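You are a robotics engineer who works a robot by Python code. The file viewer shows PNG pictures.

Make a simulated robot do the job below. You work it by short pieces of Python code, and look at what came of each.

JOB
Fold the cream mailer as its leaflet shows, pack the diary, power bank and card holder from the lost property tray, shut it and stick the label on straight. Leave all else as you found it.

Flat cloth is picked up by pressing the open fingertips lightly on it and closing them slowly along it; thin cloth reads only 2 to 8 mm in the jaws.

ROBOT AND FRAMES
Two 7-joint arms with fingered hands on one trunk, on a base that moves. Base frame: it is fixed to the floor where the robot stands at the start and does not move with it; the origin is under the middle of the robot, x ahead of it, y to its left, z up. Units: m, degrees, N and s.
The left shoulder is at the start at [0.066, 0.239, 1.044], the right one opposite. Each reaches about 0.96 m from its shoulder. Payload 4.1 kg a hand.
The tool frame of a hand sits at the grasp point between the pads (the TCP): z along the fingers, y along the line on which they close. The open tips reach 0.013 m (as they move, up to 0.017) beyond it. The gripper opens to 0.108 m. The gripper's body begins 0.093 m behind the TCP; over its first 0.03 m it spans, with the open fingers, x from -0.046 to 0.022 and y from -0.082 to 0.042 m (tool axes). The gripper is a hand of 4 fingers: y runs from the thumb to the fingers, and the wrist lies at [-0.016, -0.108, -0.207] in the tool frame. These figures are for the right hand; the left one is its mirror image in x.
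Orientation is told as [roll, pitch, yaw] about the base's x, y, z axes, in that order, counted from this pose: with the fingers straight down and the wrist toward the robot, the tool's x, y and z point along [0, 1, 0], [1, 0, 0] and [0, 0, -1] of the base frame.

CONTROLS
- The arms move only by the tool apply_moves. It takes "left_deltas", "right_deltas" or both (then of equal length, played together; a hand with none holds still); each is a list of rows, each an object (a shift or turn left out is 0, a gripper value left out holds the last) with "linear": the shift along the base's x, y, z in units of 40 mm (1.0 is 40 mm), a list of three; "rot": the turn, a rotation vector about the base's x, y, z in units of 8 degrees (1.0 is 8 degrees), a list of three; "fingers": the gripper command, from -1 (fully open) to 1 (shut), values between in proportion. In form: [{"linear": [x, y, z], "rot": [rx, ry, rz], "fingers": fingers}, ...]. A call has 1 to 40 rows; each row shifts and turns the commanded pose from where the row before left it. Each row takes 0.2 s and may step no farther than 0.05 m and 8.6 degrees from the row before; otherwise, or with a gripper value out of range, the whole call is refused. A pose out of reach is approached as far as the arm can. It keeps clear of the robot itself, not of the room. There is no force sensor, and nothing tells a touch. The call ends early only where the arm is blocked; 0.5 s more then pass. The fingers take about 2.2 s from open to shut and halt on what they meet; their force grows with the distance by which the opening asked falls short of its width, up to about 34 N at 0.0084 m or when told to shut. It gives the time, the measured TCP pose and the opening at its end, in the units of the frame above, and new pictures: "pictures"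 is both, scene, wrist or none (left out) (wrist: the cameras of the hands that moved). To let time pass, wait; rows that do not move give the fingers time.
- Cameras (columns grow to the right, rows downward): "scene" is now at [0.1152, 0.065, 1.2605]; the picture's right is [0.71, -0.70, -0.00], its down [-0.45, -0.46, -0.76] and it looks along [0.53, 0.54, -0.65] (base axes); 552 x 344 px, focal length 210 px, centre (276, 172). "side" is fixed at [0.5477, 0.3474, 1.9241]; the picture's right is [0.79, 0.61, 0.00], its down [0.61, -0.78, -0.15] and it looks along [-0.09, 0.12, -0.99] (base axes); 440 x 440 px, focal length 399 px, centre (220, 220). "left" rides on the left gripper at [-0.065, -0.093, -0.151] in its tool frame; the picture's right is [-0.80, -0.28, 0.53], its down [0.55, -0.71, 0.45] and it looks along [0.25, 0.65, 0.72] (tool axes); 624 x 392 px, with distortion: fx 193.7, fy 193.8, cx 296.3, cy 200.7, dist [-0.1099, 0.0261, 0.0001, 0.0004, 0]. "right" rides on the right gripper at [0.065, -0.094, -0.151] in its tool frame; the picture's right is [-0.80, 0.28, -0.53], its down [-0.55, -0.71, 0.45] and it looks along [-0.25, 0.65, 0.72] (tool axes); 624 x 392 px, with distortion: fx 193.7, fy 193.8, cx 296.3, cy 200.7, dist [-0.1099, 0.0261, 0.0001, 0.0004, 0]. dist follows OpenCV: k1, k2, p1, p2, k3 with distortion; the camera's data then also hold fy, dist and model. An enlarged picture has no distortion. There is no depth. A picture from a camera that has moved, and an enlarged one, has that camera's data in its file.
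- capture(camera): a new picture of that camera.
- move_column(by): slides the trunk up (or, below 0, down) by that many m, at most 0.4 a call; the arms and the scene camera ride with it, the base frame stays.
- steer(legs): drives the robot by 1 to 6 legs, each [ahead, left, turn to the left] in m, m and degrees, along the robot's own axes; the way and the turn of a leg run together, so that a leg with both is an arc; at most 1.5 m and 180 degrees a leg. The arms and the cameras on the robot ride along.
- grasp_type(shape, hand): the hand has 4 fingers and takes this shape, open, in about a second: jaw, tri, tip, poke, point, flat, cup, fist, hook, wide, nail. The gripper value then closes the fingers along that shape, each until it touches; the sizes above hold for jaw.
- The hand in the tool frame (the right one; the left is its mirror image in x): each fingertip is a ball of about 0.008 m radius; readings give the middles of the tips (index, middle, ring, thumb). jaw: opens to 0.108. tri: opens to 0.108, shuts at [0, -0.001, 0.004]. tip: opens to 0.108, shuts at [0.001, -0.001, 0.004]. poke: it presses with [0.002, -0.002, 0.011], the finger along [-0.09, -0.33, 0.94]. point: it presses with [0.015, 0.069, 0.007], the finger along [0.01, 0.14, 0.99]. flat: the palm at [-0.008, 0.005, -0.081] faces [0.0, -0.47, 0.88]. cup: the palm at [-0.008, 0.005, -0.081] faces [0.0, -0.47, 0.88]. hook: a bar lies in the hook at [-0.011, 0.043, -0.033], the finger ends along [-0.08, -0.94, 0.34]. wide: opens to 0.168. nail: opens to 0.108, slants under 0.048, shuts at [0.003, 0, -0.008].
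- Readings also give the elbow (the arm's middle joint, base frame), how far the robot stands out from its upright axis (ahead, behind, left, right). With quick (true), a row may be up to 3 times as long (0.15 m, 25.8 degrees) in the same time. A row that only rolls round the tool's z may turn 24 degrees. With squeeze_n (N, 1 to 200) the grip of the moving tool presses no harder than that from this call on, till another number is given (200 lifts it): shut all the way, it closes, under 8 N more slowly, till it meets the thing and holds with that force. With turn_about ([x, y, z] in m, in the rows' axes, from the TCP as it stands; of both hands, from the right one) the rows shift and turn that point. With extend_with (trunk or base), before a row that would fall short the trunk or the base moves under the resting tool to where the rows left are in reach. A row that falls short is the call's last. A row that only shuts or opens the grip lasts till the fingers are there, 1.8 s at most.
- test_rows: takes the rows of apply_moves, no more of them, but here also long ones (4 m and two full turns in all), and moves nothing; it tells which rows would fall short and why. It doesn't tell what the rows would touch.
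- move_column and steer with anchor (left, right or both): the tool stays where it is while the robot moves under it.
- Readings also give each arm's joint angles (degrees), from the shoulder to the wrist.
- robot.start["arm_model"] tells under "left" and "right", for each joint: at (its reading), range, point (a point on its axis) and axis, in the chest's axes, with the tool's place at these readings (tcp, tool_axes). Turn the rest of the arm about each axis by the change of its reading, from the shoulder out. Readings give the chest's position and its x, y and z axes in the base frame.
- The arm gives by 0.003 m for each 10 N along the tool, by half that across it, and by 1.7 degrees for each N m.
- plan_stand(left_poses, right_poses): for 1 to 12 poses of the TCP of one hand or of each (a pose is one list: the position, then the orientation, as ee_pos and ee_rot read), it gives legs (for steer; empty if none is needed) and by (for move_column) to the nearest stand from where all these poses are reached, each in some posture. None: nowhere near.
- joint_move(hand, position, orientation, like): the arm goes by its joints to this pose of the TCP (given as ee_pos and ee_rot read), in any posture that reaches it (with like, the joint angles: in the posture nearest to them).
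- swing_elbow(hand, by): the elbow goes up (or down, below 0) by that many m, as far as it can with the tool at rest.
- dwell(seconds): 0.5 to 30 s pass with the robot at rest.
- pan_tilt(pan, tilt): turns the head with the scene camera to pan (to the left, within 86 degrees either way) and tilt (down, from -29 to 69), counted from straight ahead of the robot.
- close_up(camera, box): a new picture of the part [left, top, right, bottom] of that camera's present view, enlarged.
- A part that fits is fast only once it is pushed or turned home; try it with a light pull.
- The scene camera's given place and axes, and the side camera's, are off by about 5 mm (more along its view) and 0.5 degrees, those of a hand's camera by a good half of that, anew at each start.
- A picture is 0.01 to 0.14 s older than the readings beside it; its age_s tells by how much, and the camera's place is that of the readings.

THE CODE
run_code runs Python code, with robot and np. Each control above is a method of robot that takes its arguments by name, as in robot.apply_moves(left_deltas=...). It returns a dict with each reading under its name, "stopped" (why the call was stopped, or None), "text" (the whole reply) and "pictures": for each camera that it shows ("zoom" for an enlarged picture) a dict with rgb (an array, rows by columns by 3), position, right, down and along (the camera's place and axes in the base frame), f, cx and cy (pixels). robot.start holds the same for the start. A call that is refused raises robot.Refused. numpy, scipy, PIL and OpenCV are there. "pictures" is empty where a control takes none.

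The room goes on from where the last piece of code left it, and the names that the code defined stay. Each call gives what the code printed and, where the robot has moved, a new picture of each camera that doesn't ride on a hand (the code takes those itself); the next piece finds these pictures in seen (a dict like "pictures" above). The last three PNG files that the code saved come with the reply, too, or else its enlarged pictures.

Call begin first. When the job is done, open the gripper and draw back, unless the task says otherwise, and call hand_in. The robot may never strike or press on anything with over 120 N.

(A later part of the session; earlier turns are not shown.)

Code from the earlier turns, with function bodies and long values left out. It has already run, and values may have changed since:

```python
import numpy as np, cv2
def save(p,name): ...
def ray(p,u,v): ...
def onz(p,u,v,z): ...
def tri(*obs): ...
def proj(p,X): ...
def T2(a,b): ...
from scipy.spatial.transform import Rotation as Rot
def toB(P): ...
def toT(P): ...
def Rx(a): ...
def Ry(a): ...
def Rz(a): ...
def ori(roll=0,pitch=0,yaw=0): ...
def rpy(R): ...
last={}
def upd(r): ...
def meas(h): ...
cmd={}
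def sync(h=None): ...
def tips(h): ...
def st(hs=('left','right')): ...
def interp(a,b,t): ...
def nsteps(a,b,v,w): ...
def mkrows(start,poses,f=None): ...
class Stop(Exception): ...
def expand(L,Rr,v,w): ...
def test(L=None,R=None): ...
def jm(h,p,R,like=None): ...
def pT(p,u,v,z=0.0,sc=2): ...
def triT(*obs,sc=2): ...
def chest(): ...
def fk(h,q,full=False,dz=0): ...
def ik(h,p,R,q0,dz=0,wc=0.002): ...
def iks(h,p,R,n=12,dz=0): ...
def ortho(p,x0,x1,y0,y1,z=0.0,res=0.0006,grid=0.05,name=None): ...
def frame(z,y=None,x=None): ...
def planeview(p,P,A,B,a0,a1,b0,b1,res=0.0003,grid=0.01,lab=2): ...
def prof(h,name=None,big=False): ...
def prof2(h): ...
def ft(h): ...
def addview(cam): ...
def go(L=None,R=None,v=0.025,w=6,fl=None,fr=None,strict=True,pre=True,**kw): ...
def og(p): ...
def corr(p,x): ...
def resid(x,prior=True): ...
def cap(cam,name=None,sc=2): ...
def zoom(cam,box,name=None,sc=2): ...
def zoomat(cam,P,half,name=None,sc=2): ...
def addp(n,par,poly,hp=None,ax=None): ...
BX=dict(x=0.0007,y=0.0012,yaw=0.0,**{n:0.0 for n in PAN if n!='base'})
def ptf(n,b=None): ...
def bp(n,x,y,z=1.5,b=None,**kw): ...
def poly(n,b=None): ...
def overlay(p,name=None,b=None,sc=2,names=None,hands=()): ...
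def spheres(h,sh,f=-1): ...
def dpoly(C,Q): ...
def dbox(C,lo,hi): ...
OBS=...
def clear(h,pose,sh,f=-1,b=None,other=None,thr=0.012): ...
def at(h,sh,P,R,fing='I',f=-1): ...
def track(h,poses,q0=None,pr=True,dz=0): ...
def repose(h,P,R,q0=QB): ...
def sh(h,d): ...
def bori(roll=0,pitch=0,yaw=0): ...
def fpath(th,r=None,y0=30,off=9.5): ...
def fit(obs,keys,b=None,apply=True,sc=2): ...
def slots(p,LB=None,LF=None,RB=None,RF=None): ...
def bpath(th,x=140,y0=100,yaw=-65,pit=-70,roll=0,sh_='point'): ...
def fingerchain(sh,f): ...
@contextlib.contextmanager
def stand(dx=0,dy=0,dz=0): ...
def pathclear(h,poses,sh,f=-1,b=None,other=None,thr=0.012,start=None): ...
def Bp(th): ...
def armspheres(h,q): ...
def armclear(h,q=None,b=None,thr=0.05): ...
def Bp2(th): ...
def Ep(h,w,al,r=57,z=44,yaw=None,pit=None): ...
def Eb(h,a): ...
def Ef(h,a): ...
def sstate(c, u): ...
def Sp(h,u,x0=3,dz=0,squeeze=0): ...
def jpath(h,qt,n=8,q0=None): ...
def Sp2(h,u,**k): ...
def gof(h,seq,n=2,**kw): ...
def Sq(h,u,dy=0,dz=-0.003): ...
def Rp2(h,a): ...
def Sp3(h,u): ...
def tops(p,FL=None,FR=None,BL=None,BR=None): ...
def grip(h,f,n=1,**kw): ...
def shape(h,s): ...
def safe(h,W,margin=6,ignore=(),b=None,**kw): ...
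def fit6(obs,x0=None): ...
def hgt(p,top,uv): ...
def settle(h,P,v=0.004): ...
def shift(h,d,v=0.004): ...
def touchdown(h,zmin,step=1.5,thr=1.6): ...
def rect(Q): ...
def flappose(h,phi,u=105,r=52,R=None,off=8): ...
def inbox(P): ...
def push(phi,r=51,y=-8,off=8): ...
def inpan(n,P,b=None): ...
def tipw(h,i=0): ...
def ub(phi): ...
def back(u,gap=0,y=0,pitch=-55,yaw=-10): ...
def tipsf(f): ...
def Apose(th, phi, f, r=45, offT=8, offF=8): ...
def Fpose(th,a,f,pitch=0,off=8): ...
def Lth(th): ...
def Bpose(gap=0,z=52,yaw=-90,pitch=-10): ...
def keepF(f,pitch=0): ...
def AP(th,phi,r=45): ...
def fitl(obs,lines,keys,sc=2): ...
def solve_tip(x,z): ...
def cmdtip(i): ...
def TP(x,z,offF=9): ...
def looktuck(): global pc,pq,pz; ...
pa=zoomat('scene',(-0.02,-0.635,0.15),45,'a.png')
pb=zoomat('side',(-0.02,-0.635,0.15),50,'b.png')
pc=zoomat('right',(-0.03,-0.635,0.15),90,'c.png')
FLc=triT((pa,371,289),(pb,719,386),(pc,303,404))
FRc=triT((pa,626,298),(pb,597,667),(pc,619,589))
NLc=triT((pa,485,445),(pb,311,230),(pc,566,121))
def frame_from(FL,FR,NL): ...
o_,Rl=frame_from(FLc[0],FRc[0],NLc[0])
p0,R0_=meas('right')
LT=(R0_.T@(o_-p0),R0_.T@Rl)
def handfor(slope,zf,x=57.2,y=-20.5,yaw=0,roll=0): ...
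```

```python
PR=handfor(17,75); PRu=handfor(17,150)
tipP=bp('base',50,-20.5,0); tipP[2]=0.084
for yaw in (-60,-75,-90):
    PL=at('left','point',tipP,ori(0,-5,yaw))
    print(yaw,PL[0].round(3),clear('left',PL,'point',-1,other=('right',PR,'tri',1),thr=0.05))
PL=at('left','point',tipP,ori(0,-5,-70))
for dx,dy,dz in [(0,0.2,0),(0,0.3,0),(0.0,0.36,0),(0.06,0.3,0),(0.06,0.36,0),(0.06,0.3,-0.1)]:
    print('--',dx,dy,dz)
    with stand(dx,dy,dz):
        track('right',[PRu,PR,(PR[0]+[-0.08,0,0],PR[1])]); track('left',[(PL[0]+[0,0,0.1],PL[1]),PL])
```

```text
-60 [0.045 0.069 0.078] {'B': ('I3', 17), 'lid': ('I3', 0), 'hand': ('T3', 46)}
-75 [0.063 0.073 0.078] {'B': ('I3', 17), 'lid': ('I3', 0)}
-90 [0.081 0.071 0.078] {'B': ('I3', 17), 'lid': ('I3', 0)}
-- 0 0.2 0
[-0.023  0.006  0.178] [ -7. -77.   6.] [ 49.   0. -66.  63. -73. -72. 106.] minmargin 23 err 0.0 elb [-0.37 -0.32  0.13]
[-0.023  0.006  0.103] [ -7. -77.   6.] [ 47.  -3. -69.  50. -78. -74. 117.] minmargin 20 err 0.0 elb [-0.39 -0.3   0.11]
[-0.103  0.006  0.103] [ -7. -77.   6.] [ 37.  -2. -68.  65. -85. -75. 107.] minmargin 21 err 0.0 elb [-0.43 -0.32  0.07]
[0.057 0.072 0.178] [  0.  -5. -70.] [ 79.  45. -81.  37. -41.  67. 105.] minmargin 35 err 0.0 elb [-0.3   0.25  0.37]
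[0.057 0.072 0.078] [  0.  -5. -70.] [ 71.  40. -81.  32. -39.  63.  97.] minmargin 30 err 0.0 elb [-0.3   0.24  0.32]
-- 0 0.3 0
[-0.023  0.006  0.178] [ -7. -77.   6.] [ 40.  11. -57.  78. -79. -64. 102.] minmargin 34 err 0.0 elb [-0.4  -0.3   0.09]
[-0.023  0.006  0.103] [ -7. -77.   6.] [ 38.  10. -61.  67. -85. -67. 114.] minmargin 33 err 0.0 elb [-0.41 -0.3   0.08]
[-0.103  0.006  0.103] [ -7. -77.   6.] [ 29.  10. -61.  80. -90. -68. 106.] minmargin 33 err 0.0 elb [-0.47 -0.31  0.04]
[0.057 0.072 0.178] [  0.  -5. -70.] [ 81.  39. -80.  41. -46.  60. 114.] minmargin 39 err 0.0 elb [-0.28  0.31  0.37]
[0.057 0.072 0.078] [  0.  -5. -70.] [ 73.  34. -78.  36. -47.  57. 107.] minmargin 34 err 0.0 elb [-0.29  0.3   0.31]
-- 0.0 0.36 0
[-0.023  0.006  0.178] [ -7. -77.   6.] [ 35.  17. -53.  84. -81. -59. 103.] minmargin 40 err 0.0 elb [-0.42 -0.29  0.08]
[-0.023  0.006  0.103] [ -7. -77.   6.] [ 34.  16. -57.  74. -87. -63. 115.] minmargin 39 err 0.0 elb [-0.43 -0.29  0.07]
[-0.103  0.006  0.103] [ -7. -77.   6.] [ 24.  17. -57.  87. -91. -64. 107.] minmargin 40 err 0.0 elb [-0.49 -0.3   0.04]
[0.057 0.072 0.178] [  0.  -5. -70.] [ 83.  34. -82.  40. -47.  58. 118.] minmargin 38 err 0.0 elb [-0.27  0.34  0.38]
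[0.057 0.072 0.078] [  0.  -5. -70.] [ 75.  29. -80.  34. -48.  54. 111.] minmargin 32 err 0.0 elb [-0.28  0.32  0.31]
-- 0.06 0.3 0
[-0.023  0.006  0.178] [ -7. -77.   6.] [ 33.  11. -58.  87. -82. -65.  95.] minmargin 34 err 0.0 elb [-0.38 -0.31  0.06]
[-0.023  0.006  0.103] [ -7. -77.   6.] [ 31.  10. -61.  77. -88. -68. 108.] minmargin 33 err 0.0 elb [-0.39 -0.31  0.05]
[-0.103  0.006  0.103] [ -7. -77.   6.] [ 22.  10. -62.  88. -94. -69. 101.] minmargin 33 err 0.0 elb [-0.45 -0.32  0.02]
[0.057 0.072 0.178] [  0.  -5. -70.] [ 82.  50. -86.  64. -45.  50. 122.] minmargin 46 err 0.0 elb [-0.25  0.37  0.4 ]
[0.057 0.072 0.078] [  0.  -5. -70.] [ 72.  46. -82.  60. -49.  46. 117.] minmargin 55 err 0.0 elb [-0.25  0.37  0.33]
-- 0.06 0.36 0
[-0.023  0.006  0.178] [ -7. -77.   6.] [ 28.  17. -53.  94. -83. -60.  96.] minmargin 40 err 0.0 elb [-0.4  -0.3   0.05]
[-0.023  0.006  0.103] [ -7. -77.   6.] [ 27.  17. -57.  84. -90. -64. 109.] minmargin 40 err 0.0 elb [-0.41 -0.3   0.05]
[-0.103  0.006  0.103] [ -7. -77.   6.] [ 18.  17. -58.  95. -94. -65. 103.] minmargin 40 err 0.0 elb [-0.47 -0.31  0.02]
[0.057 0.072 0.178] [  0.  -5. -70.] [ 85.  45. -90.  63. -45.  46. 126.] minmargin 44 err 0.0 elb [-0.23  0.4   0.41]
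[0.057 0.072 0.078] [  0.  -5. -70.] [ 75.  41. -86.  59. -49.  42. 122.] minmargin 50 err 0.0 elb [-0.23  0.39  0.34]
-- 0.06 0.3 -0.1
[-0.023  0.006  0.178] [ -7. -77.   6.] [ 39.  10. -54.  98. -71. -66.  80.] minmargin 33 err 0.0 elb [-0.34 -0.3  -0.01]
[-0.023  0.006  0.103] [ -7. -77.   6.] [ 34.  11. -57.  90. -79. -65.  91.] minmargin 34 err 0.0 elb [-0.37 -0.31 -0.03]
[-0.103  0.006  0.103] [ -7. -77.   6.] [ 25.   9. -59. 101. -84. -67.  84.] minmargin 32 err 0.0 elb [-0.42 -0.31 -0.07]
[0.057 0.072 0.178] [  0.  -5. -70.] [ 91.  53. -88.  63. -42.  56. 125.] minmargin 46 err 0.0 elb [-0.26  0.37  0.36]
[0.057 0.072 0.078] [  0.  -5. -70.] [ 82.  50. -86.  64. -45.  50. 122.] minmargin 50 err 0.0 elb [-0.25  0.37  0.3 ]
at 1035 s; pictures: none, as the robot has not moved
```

```python
print(pT(cap('side'),165,153,-0.85))
safe('right',(cmd['right'][0]+np.array([-0.04,0,0.04]),cmd['right'][1]),v=0.008)
r=upd(robot.steer(legs=[[0.05,0.33,0]])); print(r['stopped'],r['robot x, y, heading']); sync(); st()
print(toT(np.array(last['chest position'])))
cap('scene','a.png'); cap('side','b.png')
```

```text
[-1.0027  0.2642 -0.85  ]
None [-0.2647, 0.5469, 15.1]
left pos [-199.5784  444.9542  191.4   ] rpy [ -0.1  -9.8 -60.1] err [0. 0. 0.] [0. 0. 0.] w 0.0 point J [73.1, 108.3, -101.6, 101.1, -18.8, 47.6, 85.7]
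right pos [ -53.9286 -301.9779  194.1   ] rpy [  0.5 -80.1  -0.5] err [0. 0. 0.] [0. 0. 0.] w 0.0001 tri J [31.7, 66.2, -67.8, 107.9, -73.7, -73.0, 131.9]
[-0.6863 -0.0122  0.3731]
at 1040 s; pictures: scene, side, a.png, b.png
```

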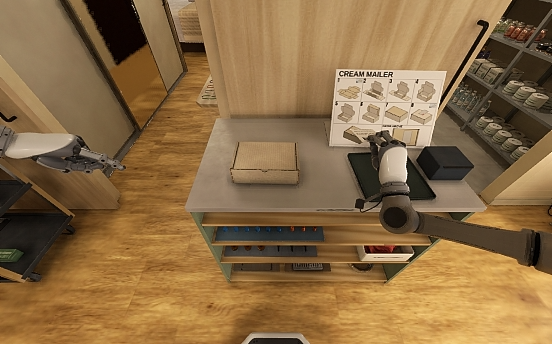

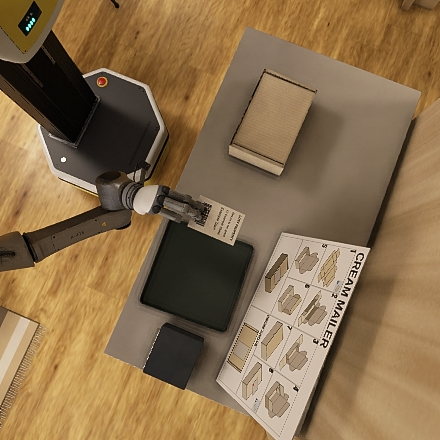

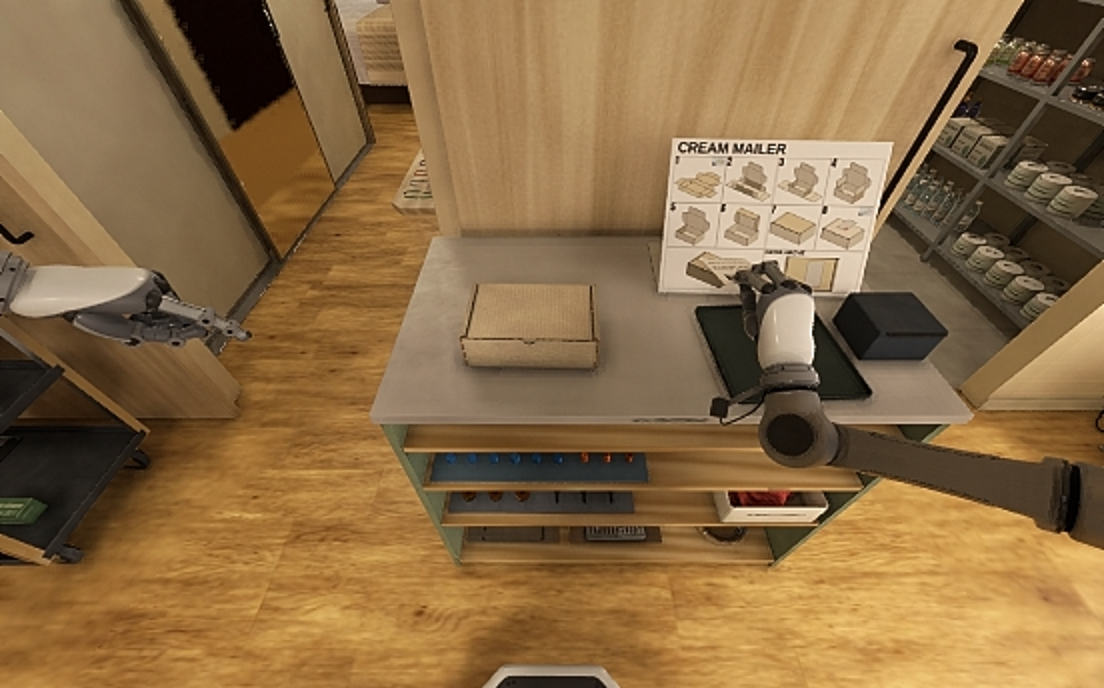

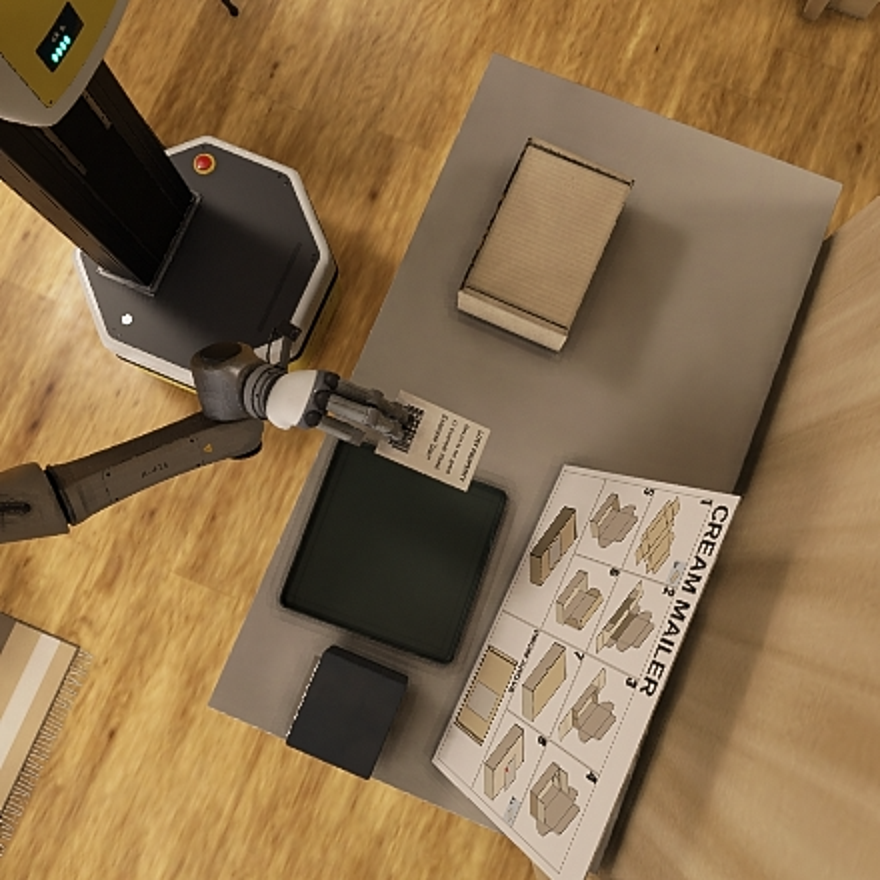

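```python
pa=zoomat('scene',(0.017,0.025,0.06),48,'a.png'); pb=zoomat('side',(0.017,0.025,0.06),62,'b.png')
for p in (pa,pb): print([((proj(p,toB(bp('base',x,y,74.5)))[0]+.5)*2-.5).round(0) for x,y in ((-76,119),(-76,-119),(76,119),(76,-119))])
```

```text
[array([142., 478.]), array([948., 497.]), array([226., 159.]), array([928., 173.])]
[array([388.,  76.]), array([132., 627.]), array([760., 231.]), array([513., 792.])]
at 1040 s; pictures: a.png, b.png
```

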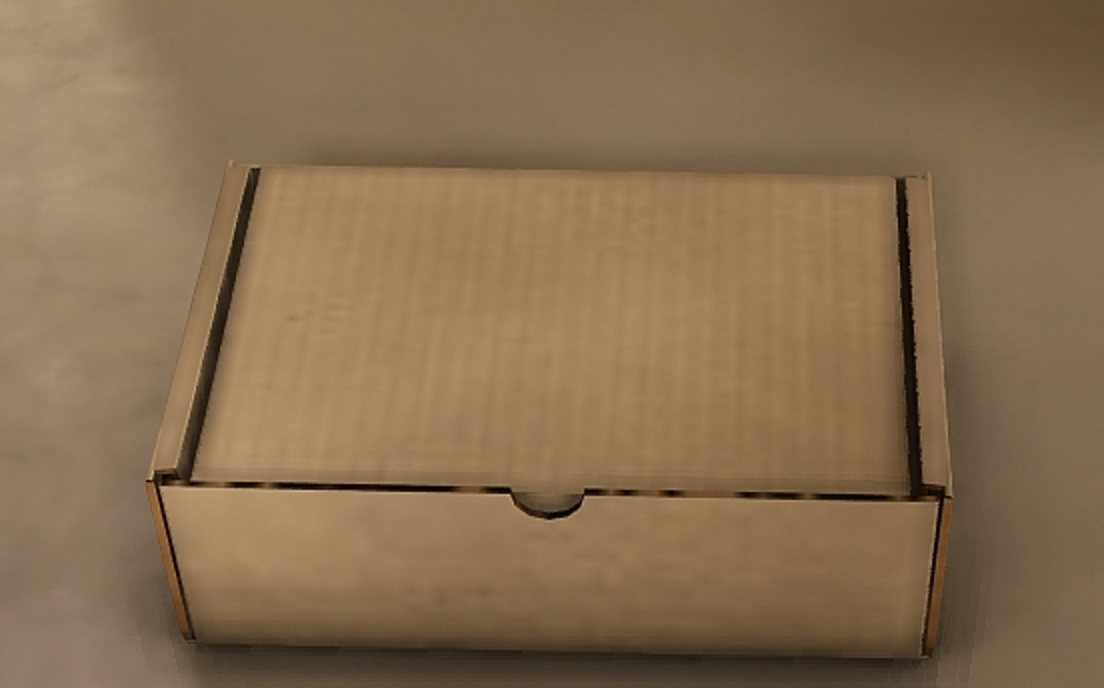

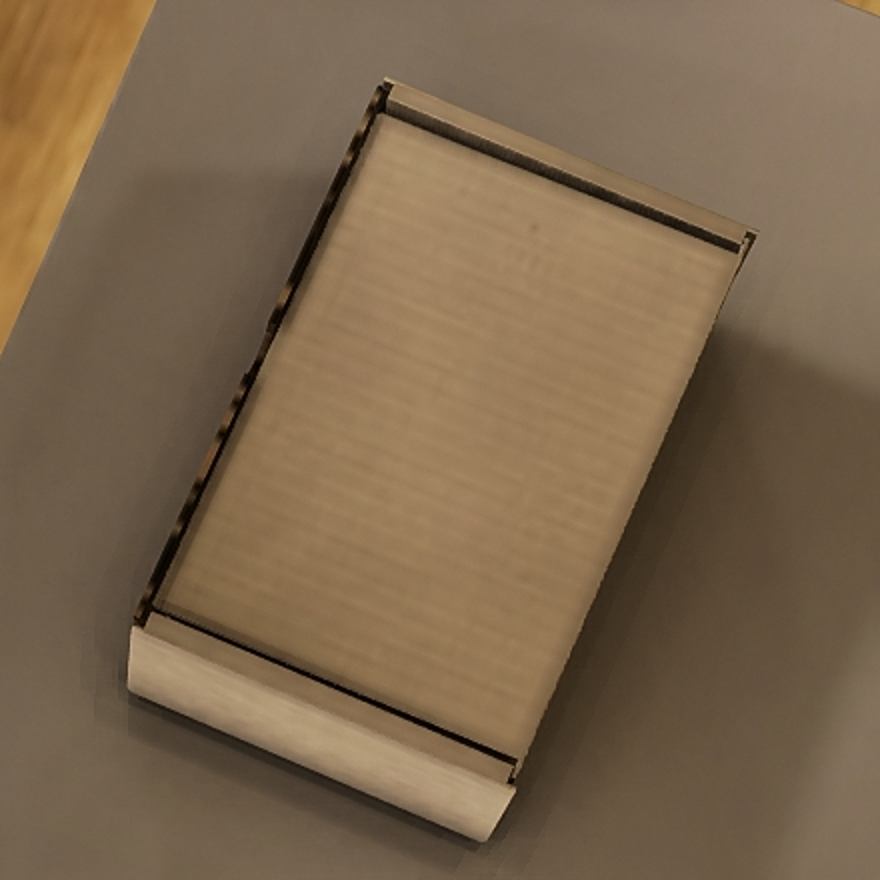

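```python
oa=tops(pa,(147,480),(953,497),(230,161),(930,173)); ob=tops(pb,(386,78),(133,625),(758,231),(515,787))
fit(oa,['x','y','yaw'],apply=False); fit(ob,['x','y','yaw'],apply=False); fit(oa+ob,['x','y','yaw'])
# lid corners
for n,a,b in [('lidFL',(193,478),(380,114)),('lidFR',(908,492),(157,606)),('lidBL',(260,169),(740,255)),('lidBR',(896,177),(520,757))]:
    x,e=triT((pa,*a),(pb,*b)); print(n,inbox(x).round(1),e)
P1=handfor(17,150); P2=handfor(17,110)
track('right',[P1,P2])
safe('right',[P1],v=0.015); safe('right',[P2],v=0.006); settle('right',P2); st()
pa=zoomat('scene',(0.017,0.025,0.08),48,'a.png'); pb=zoomat('side',(0.017,0.025,0.08),62,'b.png'); pc=zoomat('right',(0.0,0.005,0.11),110,'c.png')
```

```text
{'x': 0.0165, 'y': 0.024, 'yaw': -1.4667} res [-0.  -0.   0.1 -0.2 -1.4 -0.4  1.3  0.2]
{'x': 0.0165, 'y': 0.0257, 'yaw': -1.4247} res [ 0.3 -3.5 -0.9  1.6  1.1 -2.1 -0.5  3.6]
{'x': 0.0165, 'y': 0.0247, 'yaw': -1.4484} res [-2.2 -0.  -2.1 -0.4 -3.4 -0.4 -0.7  0.1 -0.4 -1.1 -2.   4.   0.3  0.4 -1.6  6.2]
lidFL [-72.3 105.7  72. ] [0. 0.]
lidFR [ -71.3 -106.4   71.5] [0.4 0.4]
lidBL [ 73.2 107.6  73.6] [0.3 0.3]
lidBR [  72.6 -106.8   75.8] [0.9 0.9]
[-0.023  0.005  0.178] [ -7. -77.   6.] [ 31.  14. -55.  90. -82. -62.  97.] minmargin 37 err 0.0 elb [-0.4  -0.3   0.06]
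[-0.023  0.005  0.138] [ -7. -77.   6.] [ 30.  14. -57.  84. -86. -63. 104.] minmargin 37 err 0.0 elb [-0.4  -0.3   0.06]
left pos [-199.845  446.269  191.5  ] rpy [ -0.1  -9.8 -60.1] err [-0.3  1.3  0.1] [0. 0. 0.] w 0.0 point J [73.2, 108.4, -101.6, 101.3, -19.0, 47.4, 85.9]
right pos [-23.5391   6.0406 137.    ] rpy [ -7.4 -77.    6.9] err [ 1.4 -0.2 -0.8] [-0.1  0.4  0.1] w 0.0002 tri J [42.2, 21.5, -74.6, 86.8, -71.2, -79.4, 106.4]
at 1048 s; pictures: scene, side, a.png, b.png, c.png
```

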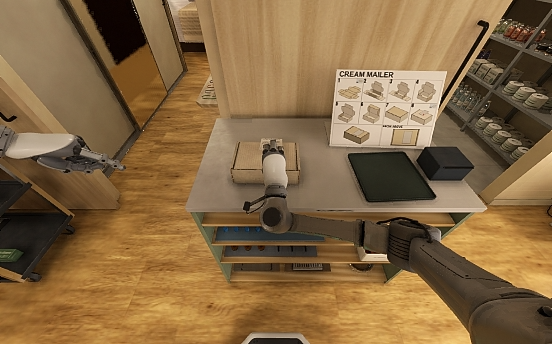

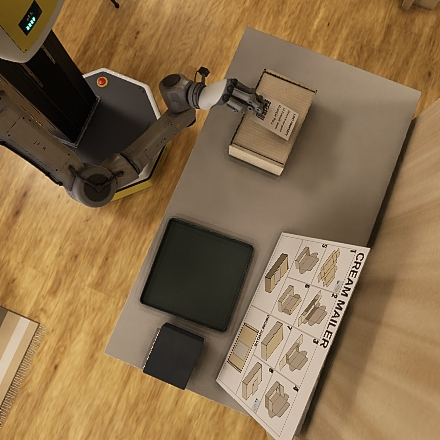

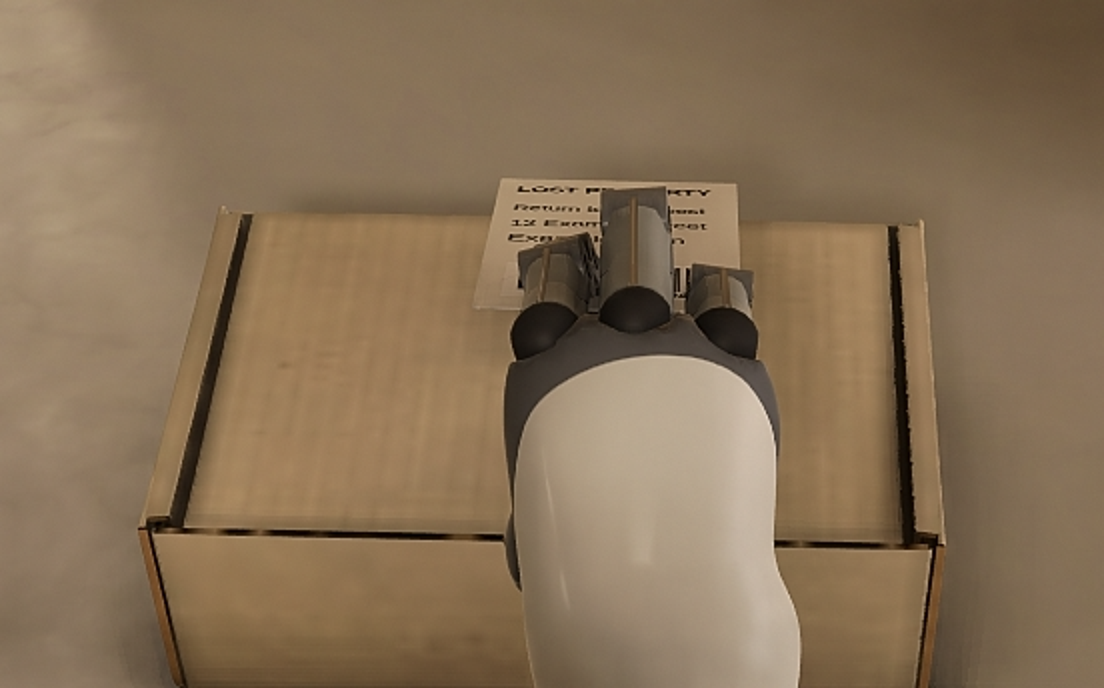

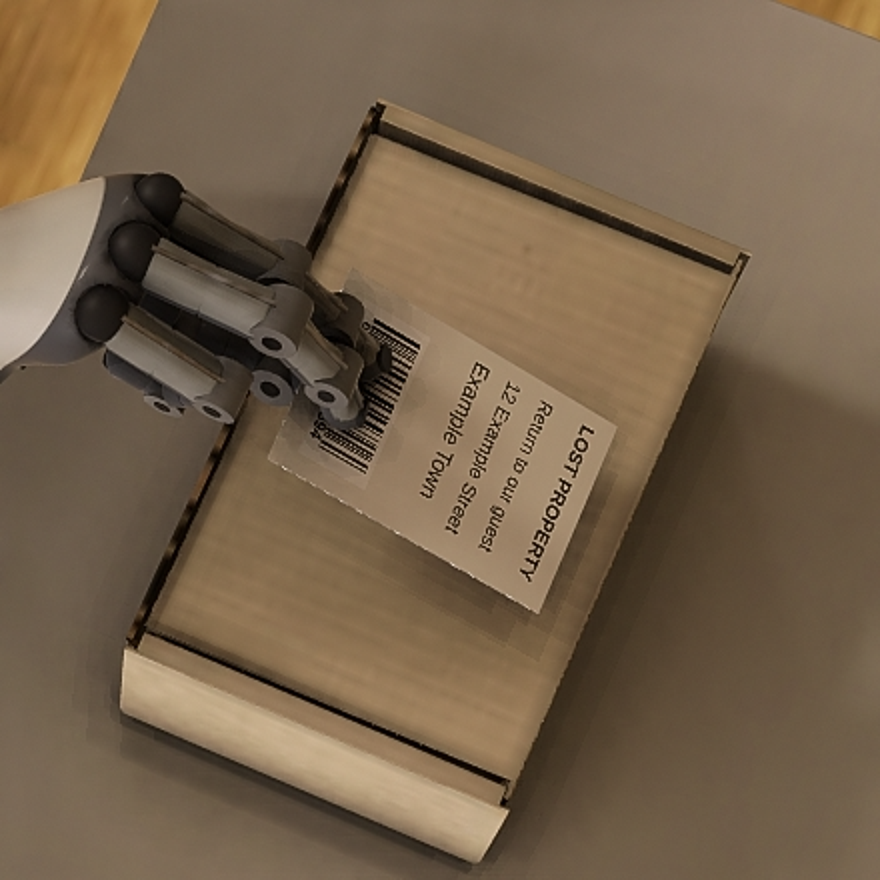

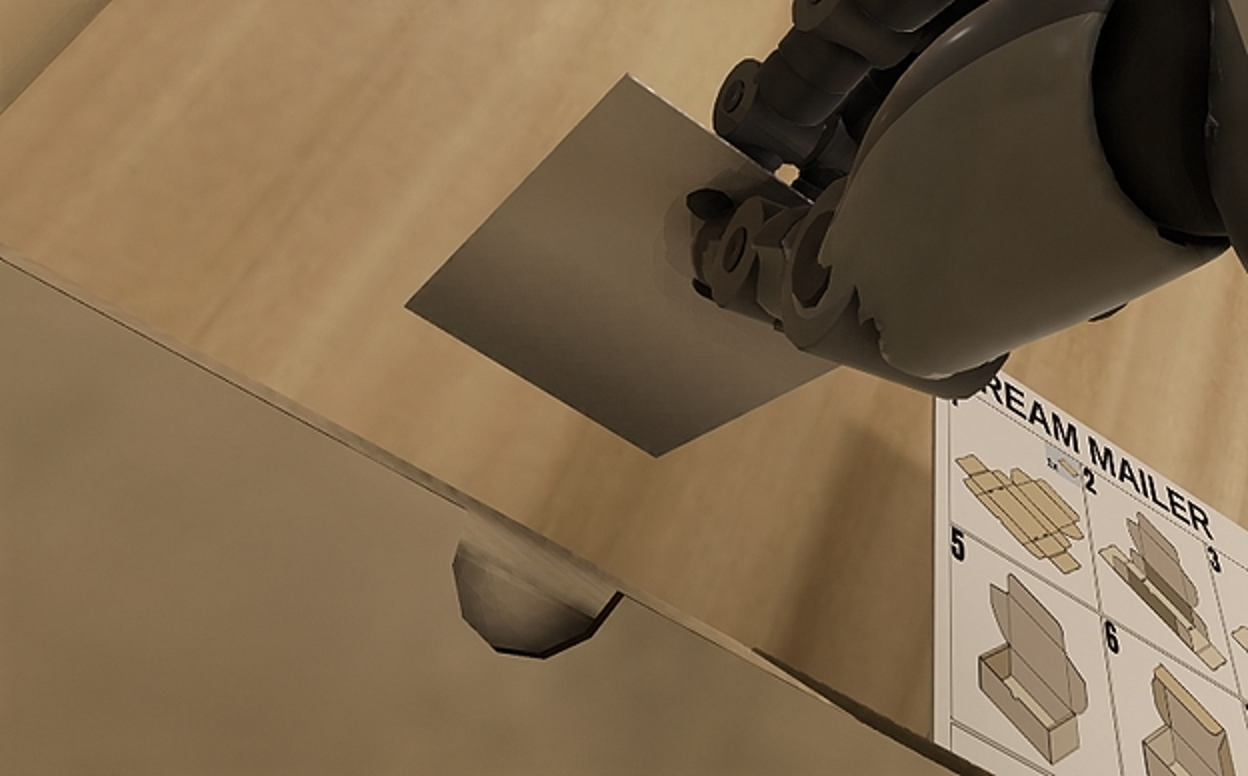

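```python
for n,obs in [('FL',[(pa,501,179),(pb,617,423),(pc,405,306)]),('FR',[(pa,737,183),(pb,539,614),(pc,656,457)]),('NL',[(pa,473,308),(pb,353,267),(pc,628,73)])]:
    x,e=triT(*obs); x2,e2=triT(*obs[:2]); print(n,inbox(x).round(1),e,inbox(x2).round(1),e2)
print(inbox(pT(pb,268,459,0.143)))
tipP=bp('base',50,-20.5,0); tipP[2]=0.084
PL=at('left','point',tipP,ori(0,-5,-72))
W=[(PL[0]+np.array([-0.05,0.16,0.09]),PL[1]),(PL[0]+np.array([0,0.085,0.04]),PL[1])]
track('left',W); safe('left',W,v=0.02); st()
cap('left','c.png'); cap('scene','a.png')
```

```text
FL [ 54.8  20.1 105.3] [0.5 1.1 0.9] [ 55.   20.7 105. ] [0.7 0.7]
FR [ 56.7 -56.2 104.1] [0.5 0.5 0.4] [ 57.  -56.  103.4] [0.3 0.3]
NL [-52.1  17.9 142.3] [0.8 1.1 0.7] [-51.7  18.5 141.3] [0.7 0.7]
[-50.4237 -58.3236 143.    ]
[0.009 0.232 0.168] [  0.  -5. -72.] [ 74.  63. -80.  69. -44.  56. 111.] minmargin 48 err 0.0 elb [-0.32  0.49  0.39]
[0.059 0.157 0.118] [  0.  -5. -72.] [ 73.  49. -79.  55. -47.  55. 111.] minmargin 53 err 0.0 elb [-0.27  0.41  0.35]
left pos [ 58.017  158.9753 116.2   ] rpy [ -0.2  -5.1 -72.1] err [-1.3  2.  -1.9] [-0.2  0.2 -0.1] w 0.0 point J [82.2, 51.3, -101.2, 61.1, -25.7, 46.3, 102.5]
right pos [-23.7399   5.6805 136.5   ] rpy [ -7.1 -77.    6.9] err [ 1.2 -0.5 -1.3] [-0.1  0.4  0.4] w 0.0002 tri J [42.1, 21.4, -74.7, 86.9, -71.4, -79.6, 106.2]
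at 1052 s; pictures: scene, side, c.png, a.png
```

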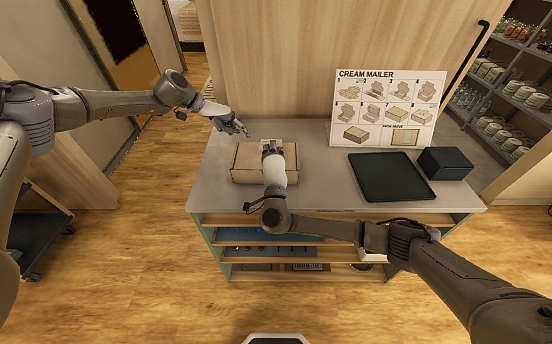

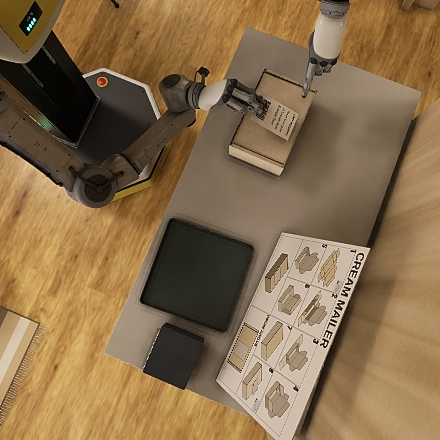

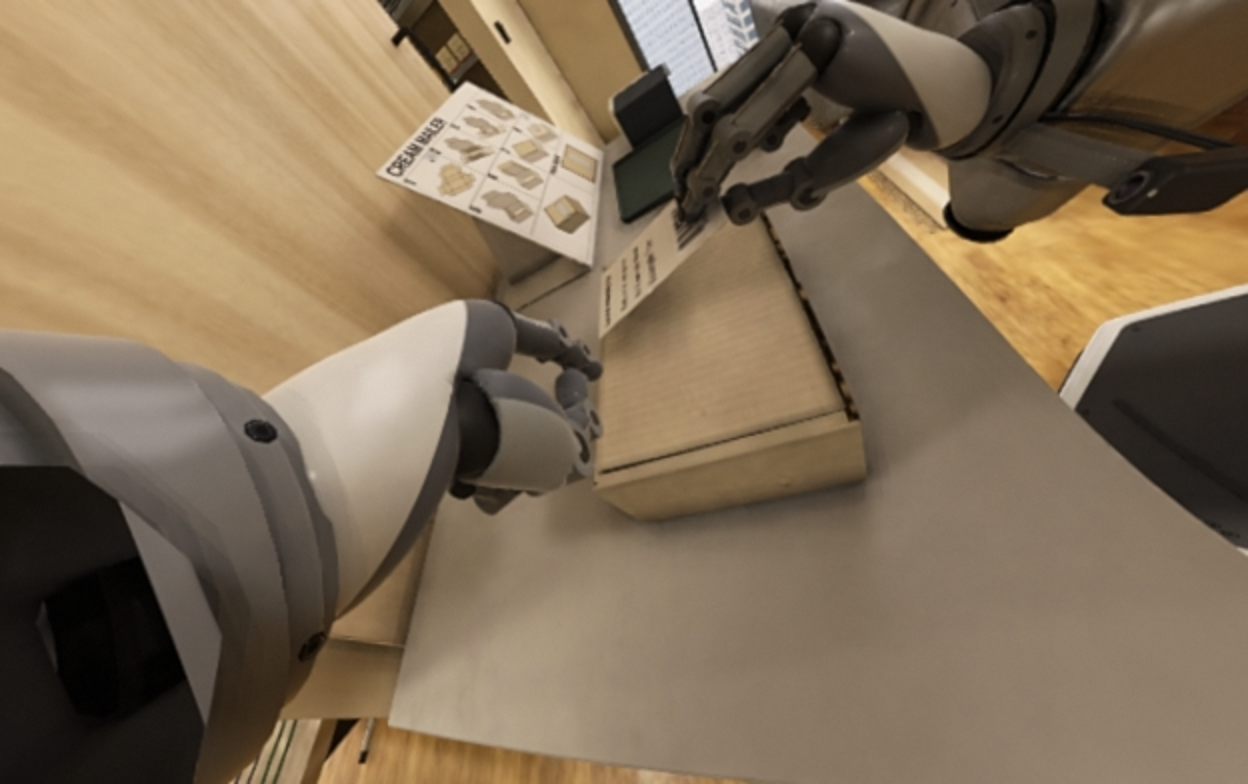

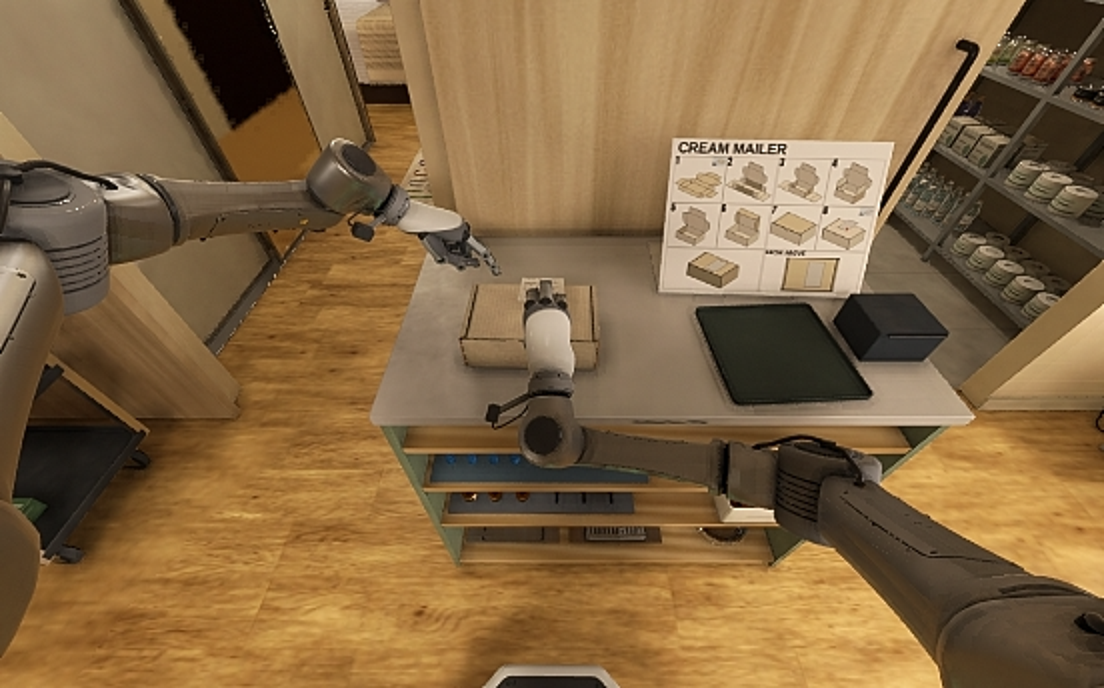

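```python
def turn_about(h,C,Rd,d):
    p,R=cmd[h]; return (C+Rd@(p-C)+np.array(d)/1000,Rd@R)
C=bp('base',55.8,-18.0,0); C[2]=0.1047
P=turn_about('right',C,Rz(-1.3)@Ry(-1.0),[1.3,-2.4,-21])
print(clear('right',P,'tri',1,thr=0.03))
safe('right',[P],v=0.004); st()
pa=zoomat('scene',(0.017,0.01,0.08),46,'a.png'); pb=zoomat('side',(0.017,0.01,0.08),55,'b.png'); pc=zoomat('left',(0.0,0.005,0.10),80,'c.png')
```

```text
{'F': ('T2', 18), 'lid': ('T2', 19), 'tuck': ('T2', 19)}
left pos [ 59.8177 157.9716 117.5   ] rpy [  0.   -5.1 -72.1] err [ 0.5  1.  -0.6] [-0.1 -0.  -0.1] w 0.0 point J [82.3, 51.3, -101.2, 61.1, -25.7, 46.2, 102.6]
right pos [-24.5644   5.6958 114.2   ] rpy [ -8.6 -77.9   6.7] err [-0.5 -0.3 -0.9] [-0.3  0.5  0. ] w 0.0002 tri J [40.9, 19.7, -75.3, 82.3, -74.0, -81.0, 108.9]
at 1054 s; pictures: scene, side, a.png, b.png, c.png
```

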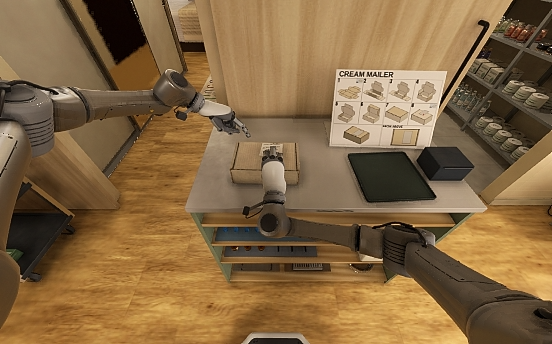

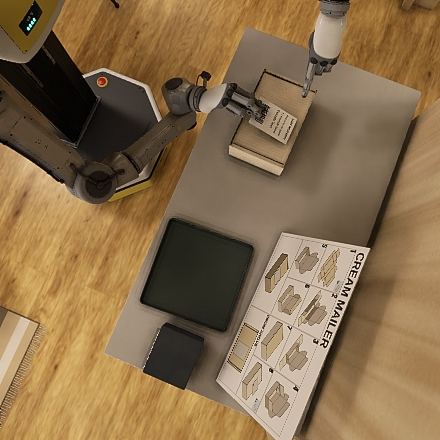

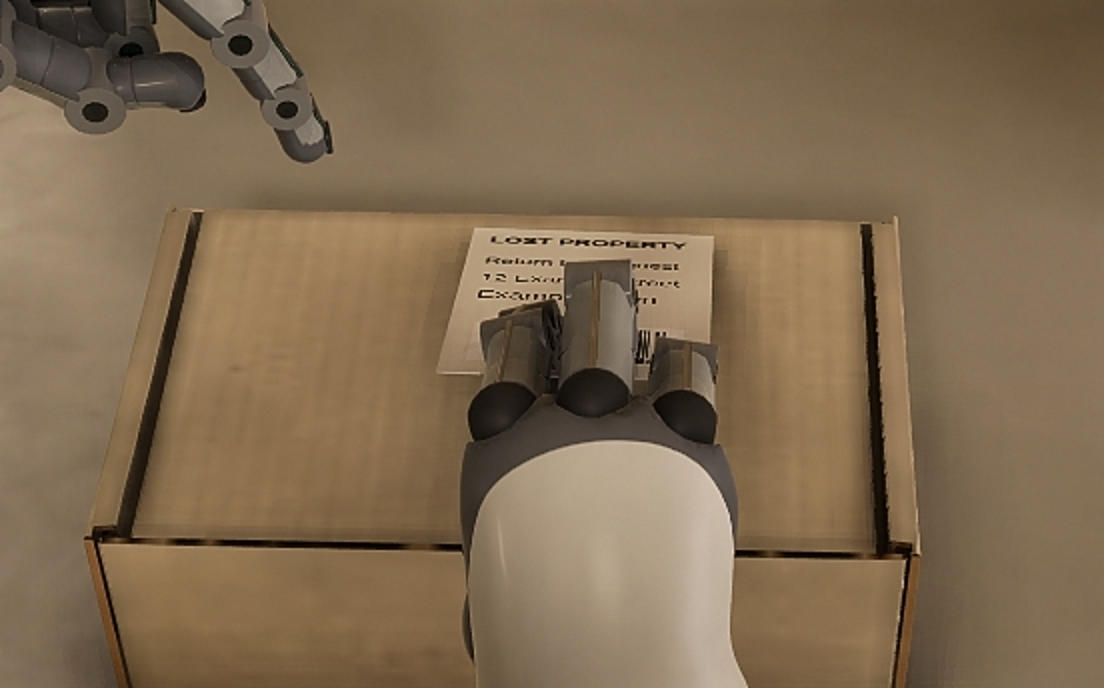

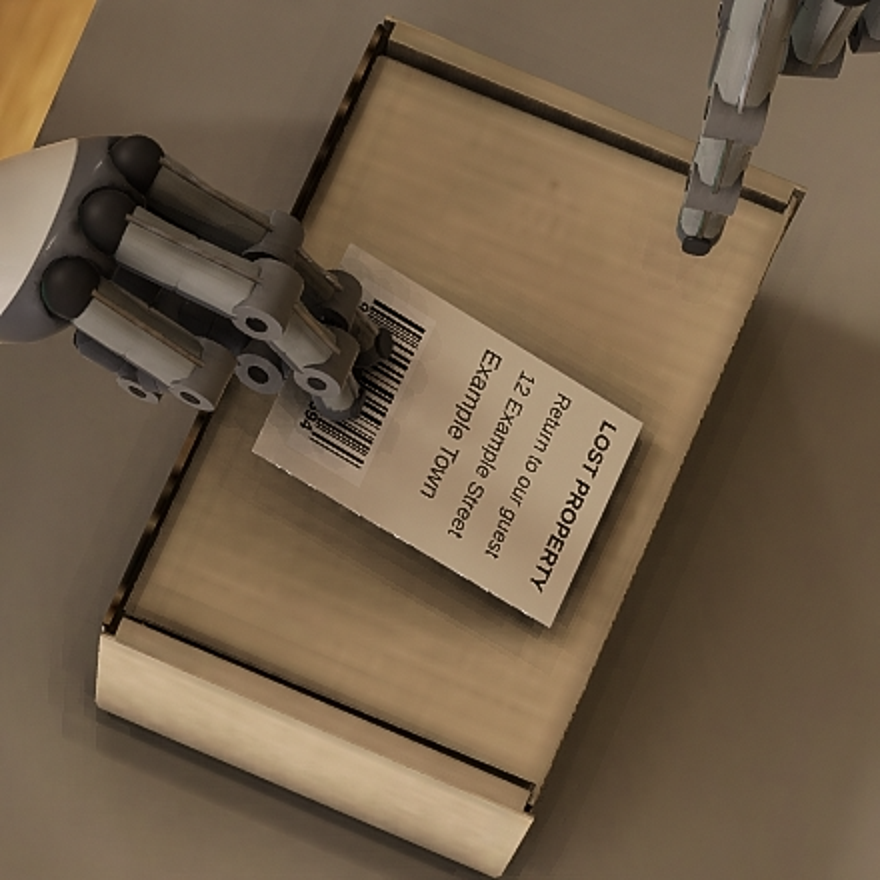

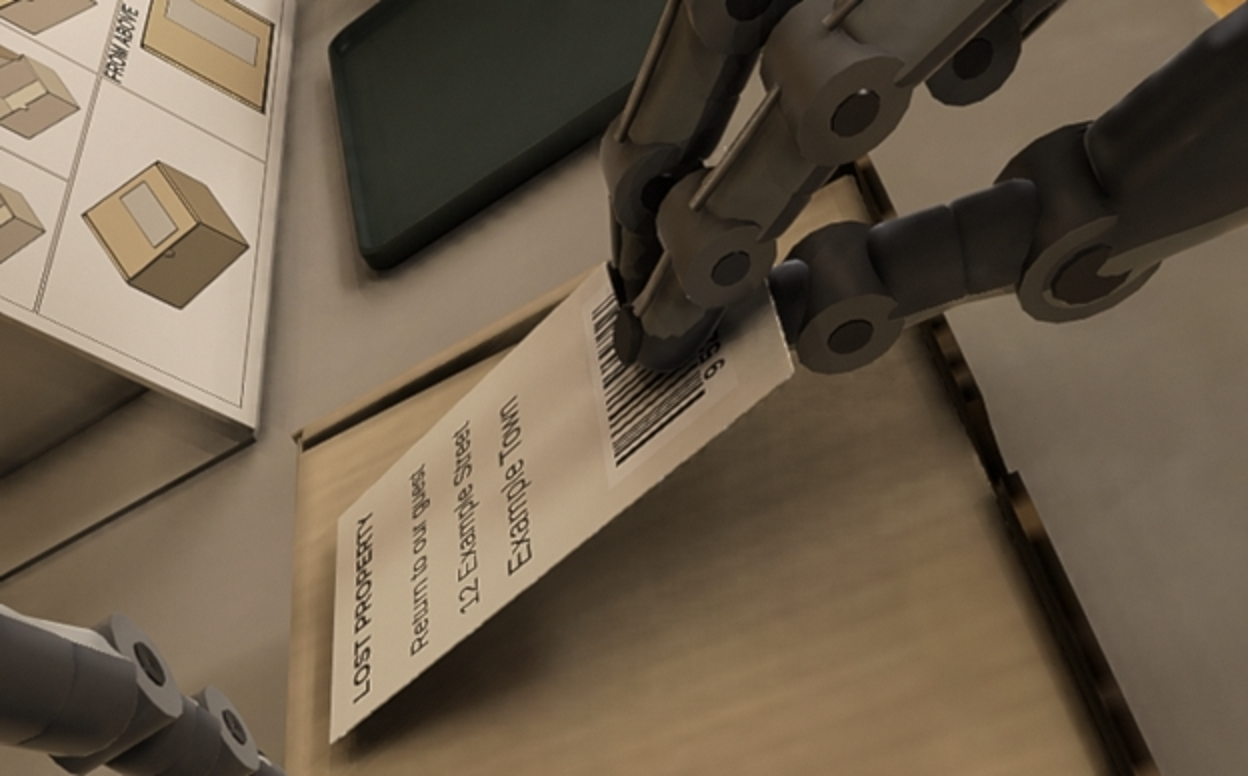

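```python
for n,obs in [('FL',[(pa,474,228),(pb,642,422),(pc,330,743)]),('FR',[(pa,714,237),(pb,551,628),(pc,338,517)]),('NL',[(pa,437,373),(pb,352,242),(pc,794,372)])]:
    x,e=triT(*obs); x2,e2=triT(*obs[:2]); print(n,inbox(x).round(1),e,inbox(x2).round(1),e2)
print(inbox(pT(pb,252,451,0.119)))
fit(tops(pa,(85,539),(921,556),(173,208),(897,216))+tops(pb,(387,17),(103,631),(806,190),(533,817)),['x','y','yaw'],apply=False)
```

```text
FL [57.  17.2 82.4] [0.3 0.3 0.1] [56.8 17.1 82.5] [0.3 0.3]
FR [ 56.3 -59.4  81.5] [0.5 0.7 0.3] [ 56.6 -59.3  81. ] [0.5 0.5]
NL [-51.3  18.  117.9] [0.6 1.  0.6] [-50.8  18.2 117.5] [0.7 0.7]
[-51.7604 -58.5426 119.    ]
{'x': 0.0164, 'y': 0.0246, 'yaw': -1.4295} res [-1.3 -2.1 -1.9 -1.7 -4.9 -3.4 -0.6  1.8 -0.9 -2.4 -3.6  6.1  0.3 -1.4 -2.6  5. ]
at 1054 s; pictures: none, as the robot has not moved
```

```python
C=bp('base',56.7,-21.1,0); C[2]=0.082
P=turn_about('right',C,Rz(0.35),[0.3,0.5,-5])
safe('right',[P],v=0.002); shift('right',[0,0,-3.5],v=0.001); st()
pa=zoomat('scene',(0.017,0.01,0.08),46,'a.png'); pb=zoomat('side',(0.017,0.01,0.08),55,'b.png'); pc=zoomat('left',(0.0,0.005,0.09),90,'c.png')
```

```text
left pos [ 59.8177 157.9716 117.5   ] rpy [  0.   -5.1 -72.1] err [ 0.5  1.  -0.6] [-0.1 -0.  -0.1] w 0.0 point J [82.3, 51.3, -101.2, 61.1, -25.7, 46.2, 102.6]
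right pos [-23.5912   5.8475 105.1   ] rpy [ -9.2 -78.4   7.8] err [ 0.2 -0.1 -1.5] [-0.3 -0.   0.2] w 0.0002 tri J [40.7, 19.5, -75.8, 80.6, -75.0, -80.8, 110.8]
at 1056 s; pictures: scene, side, a.png, b.png, c.png
```

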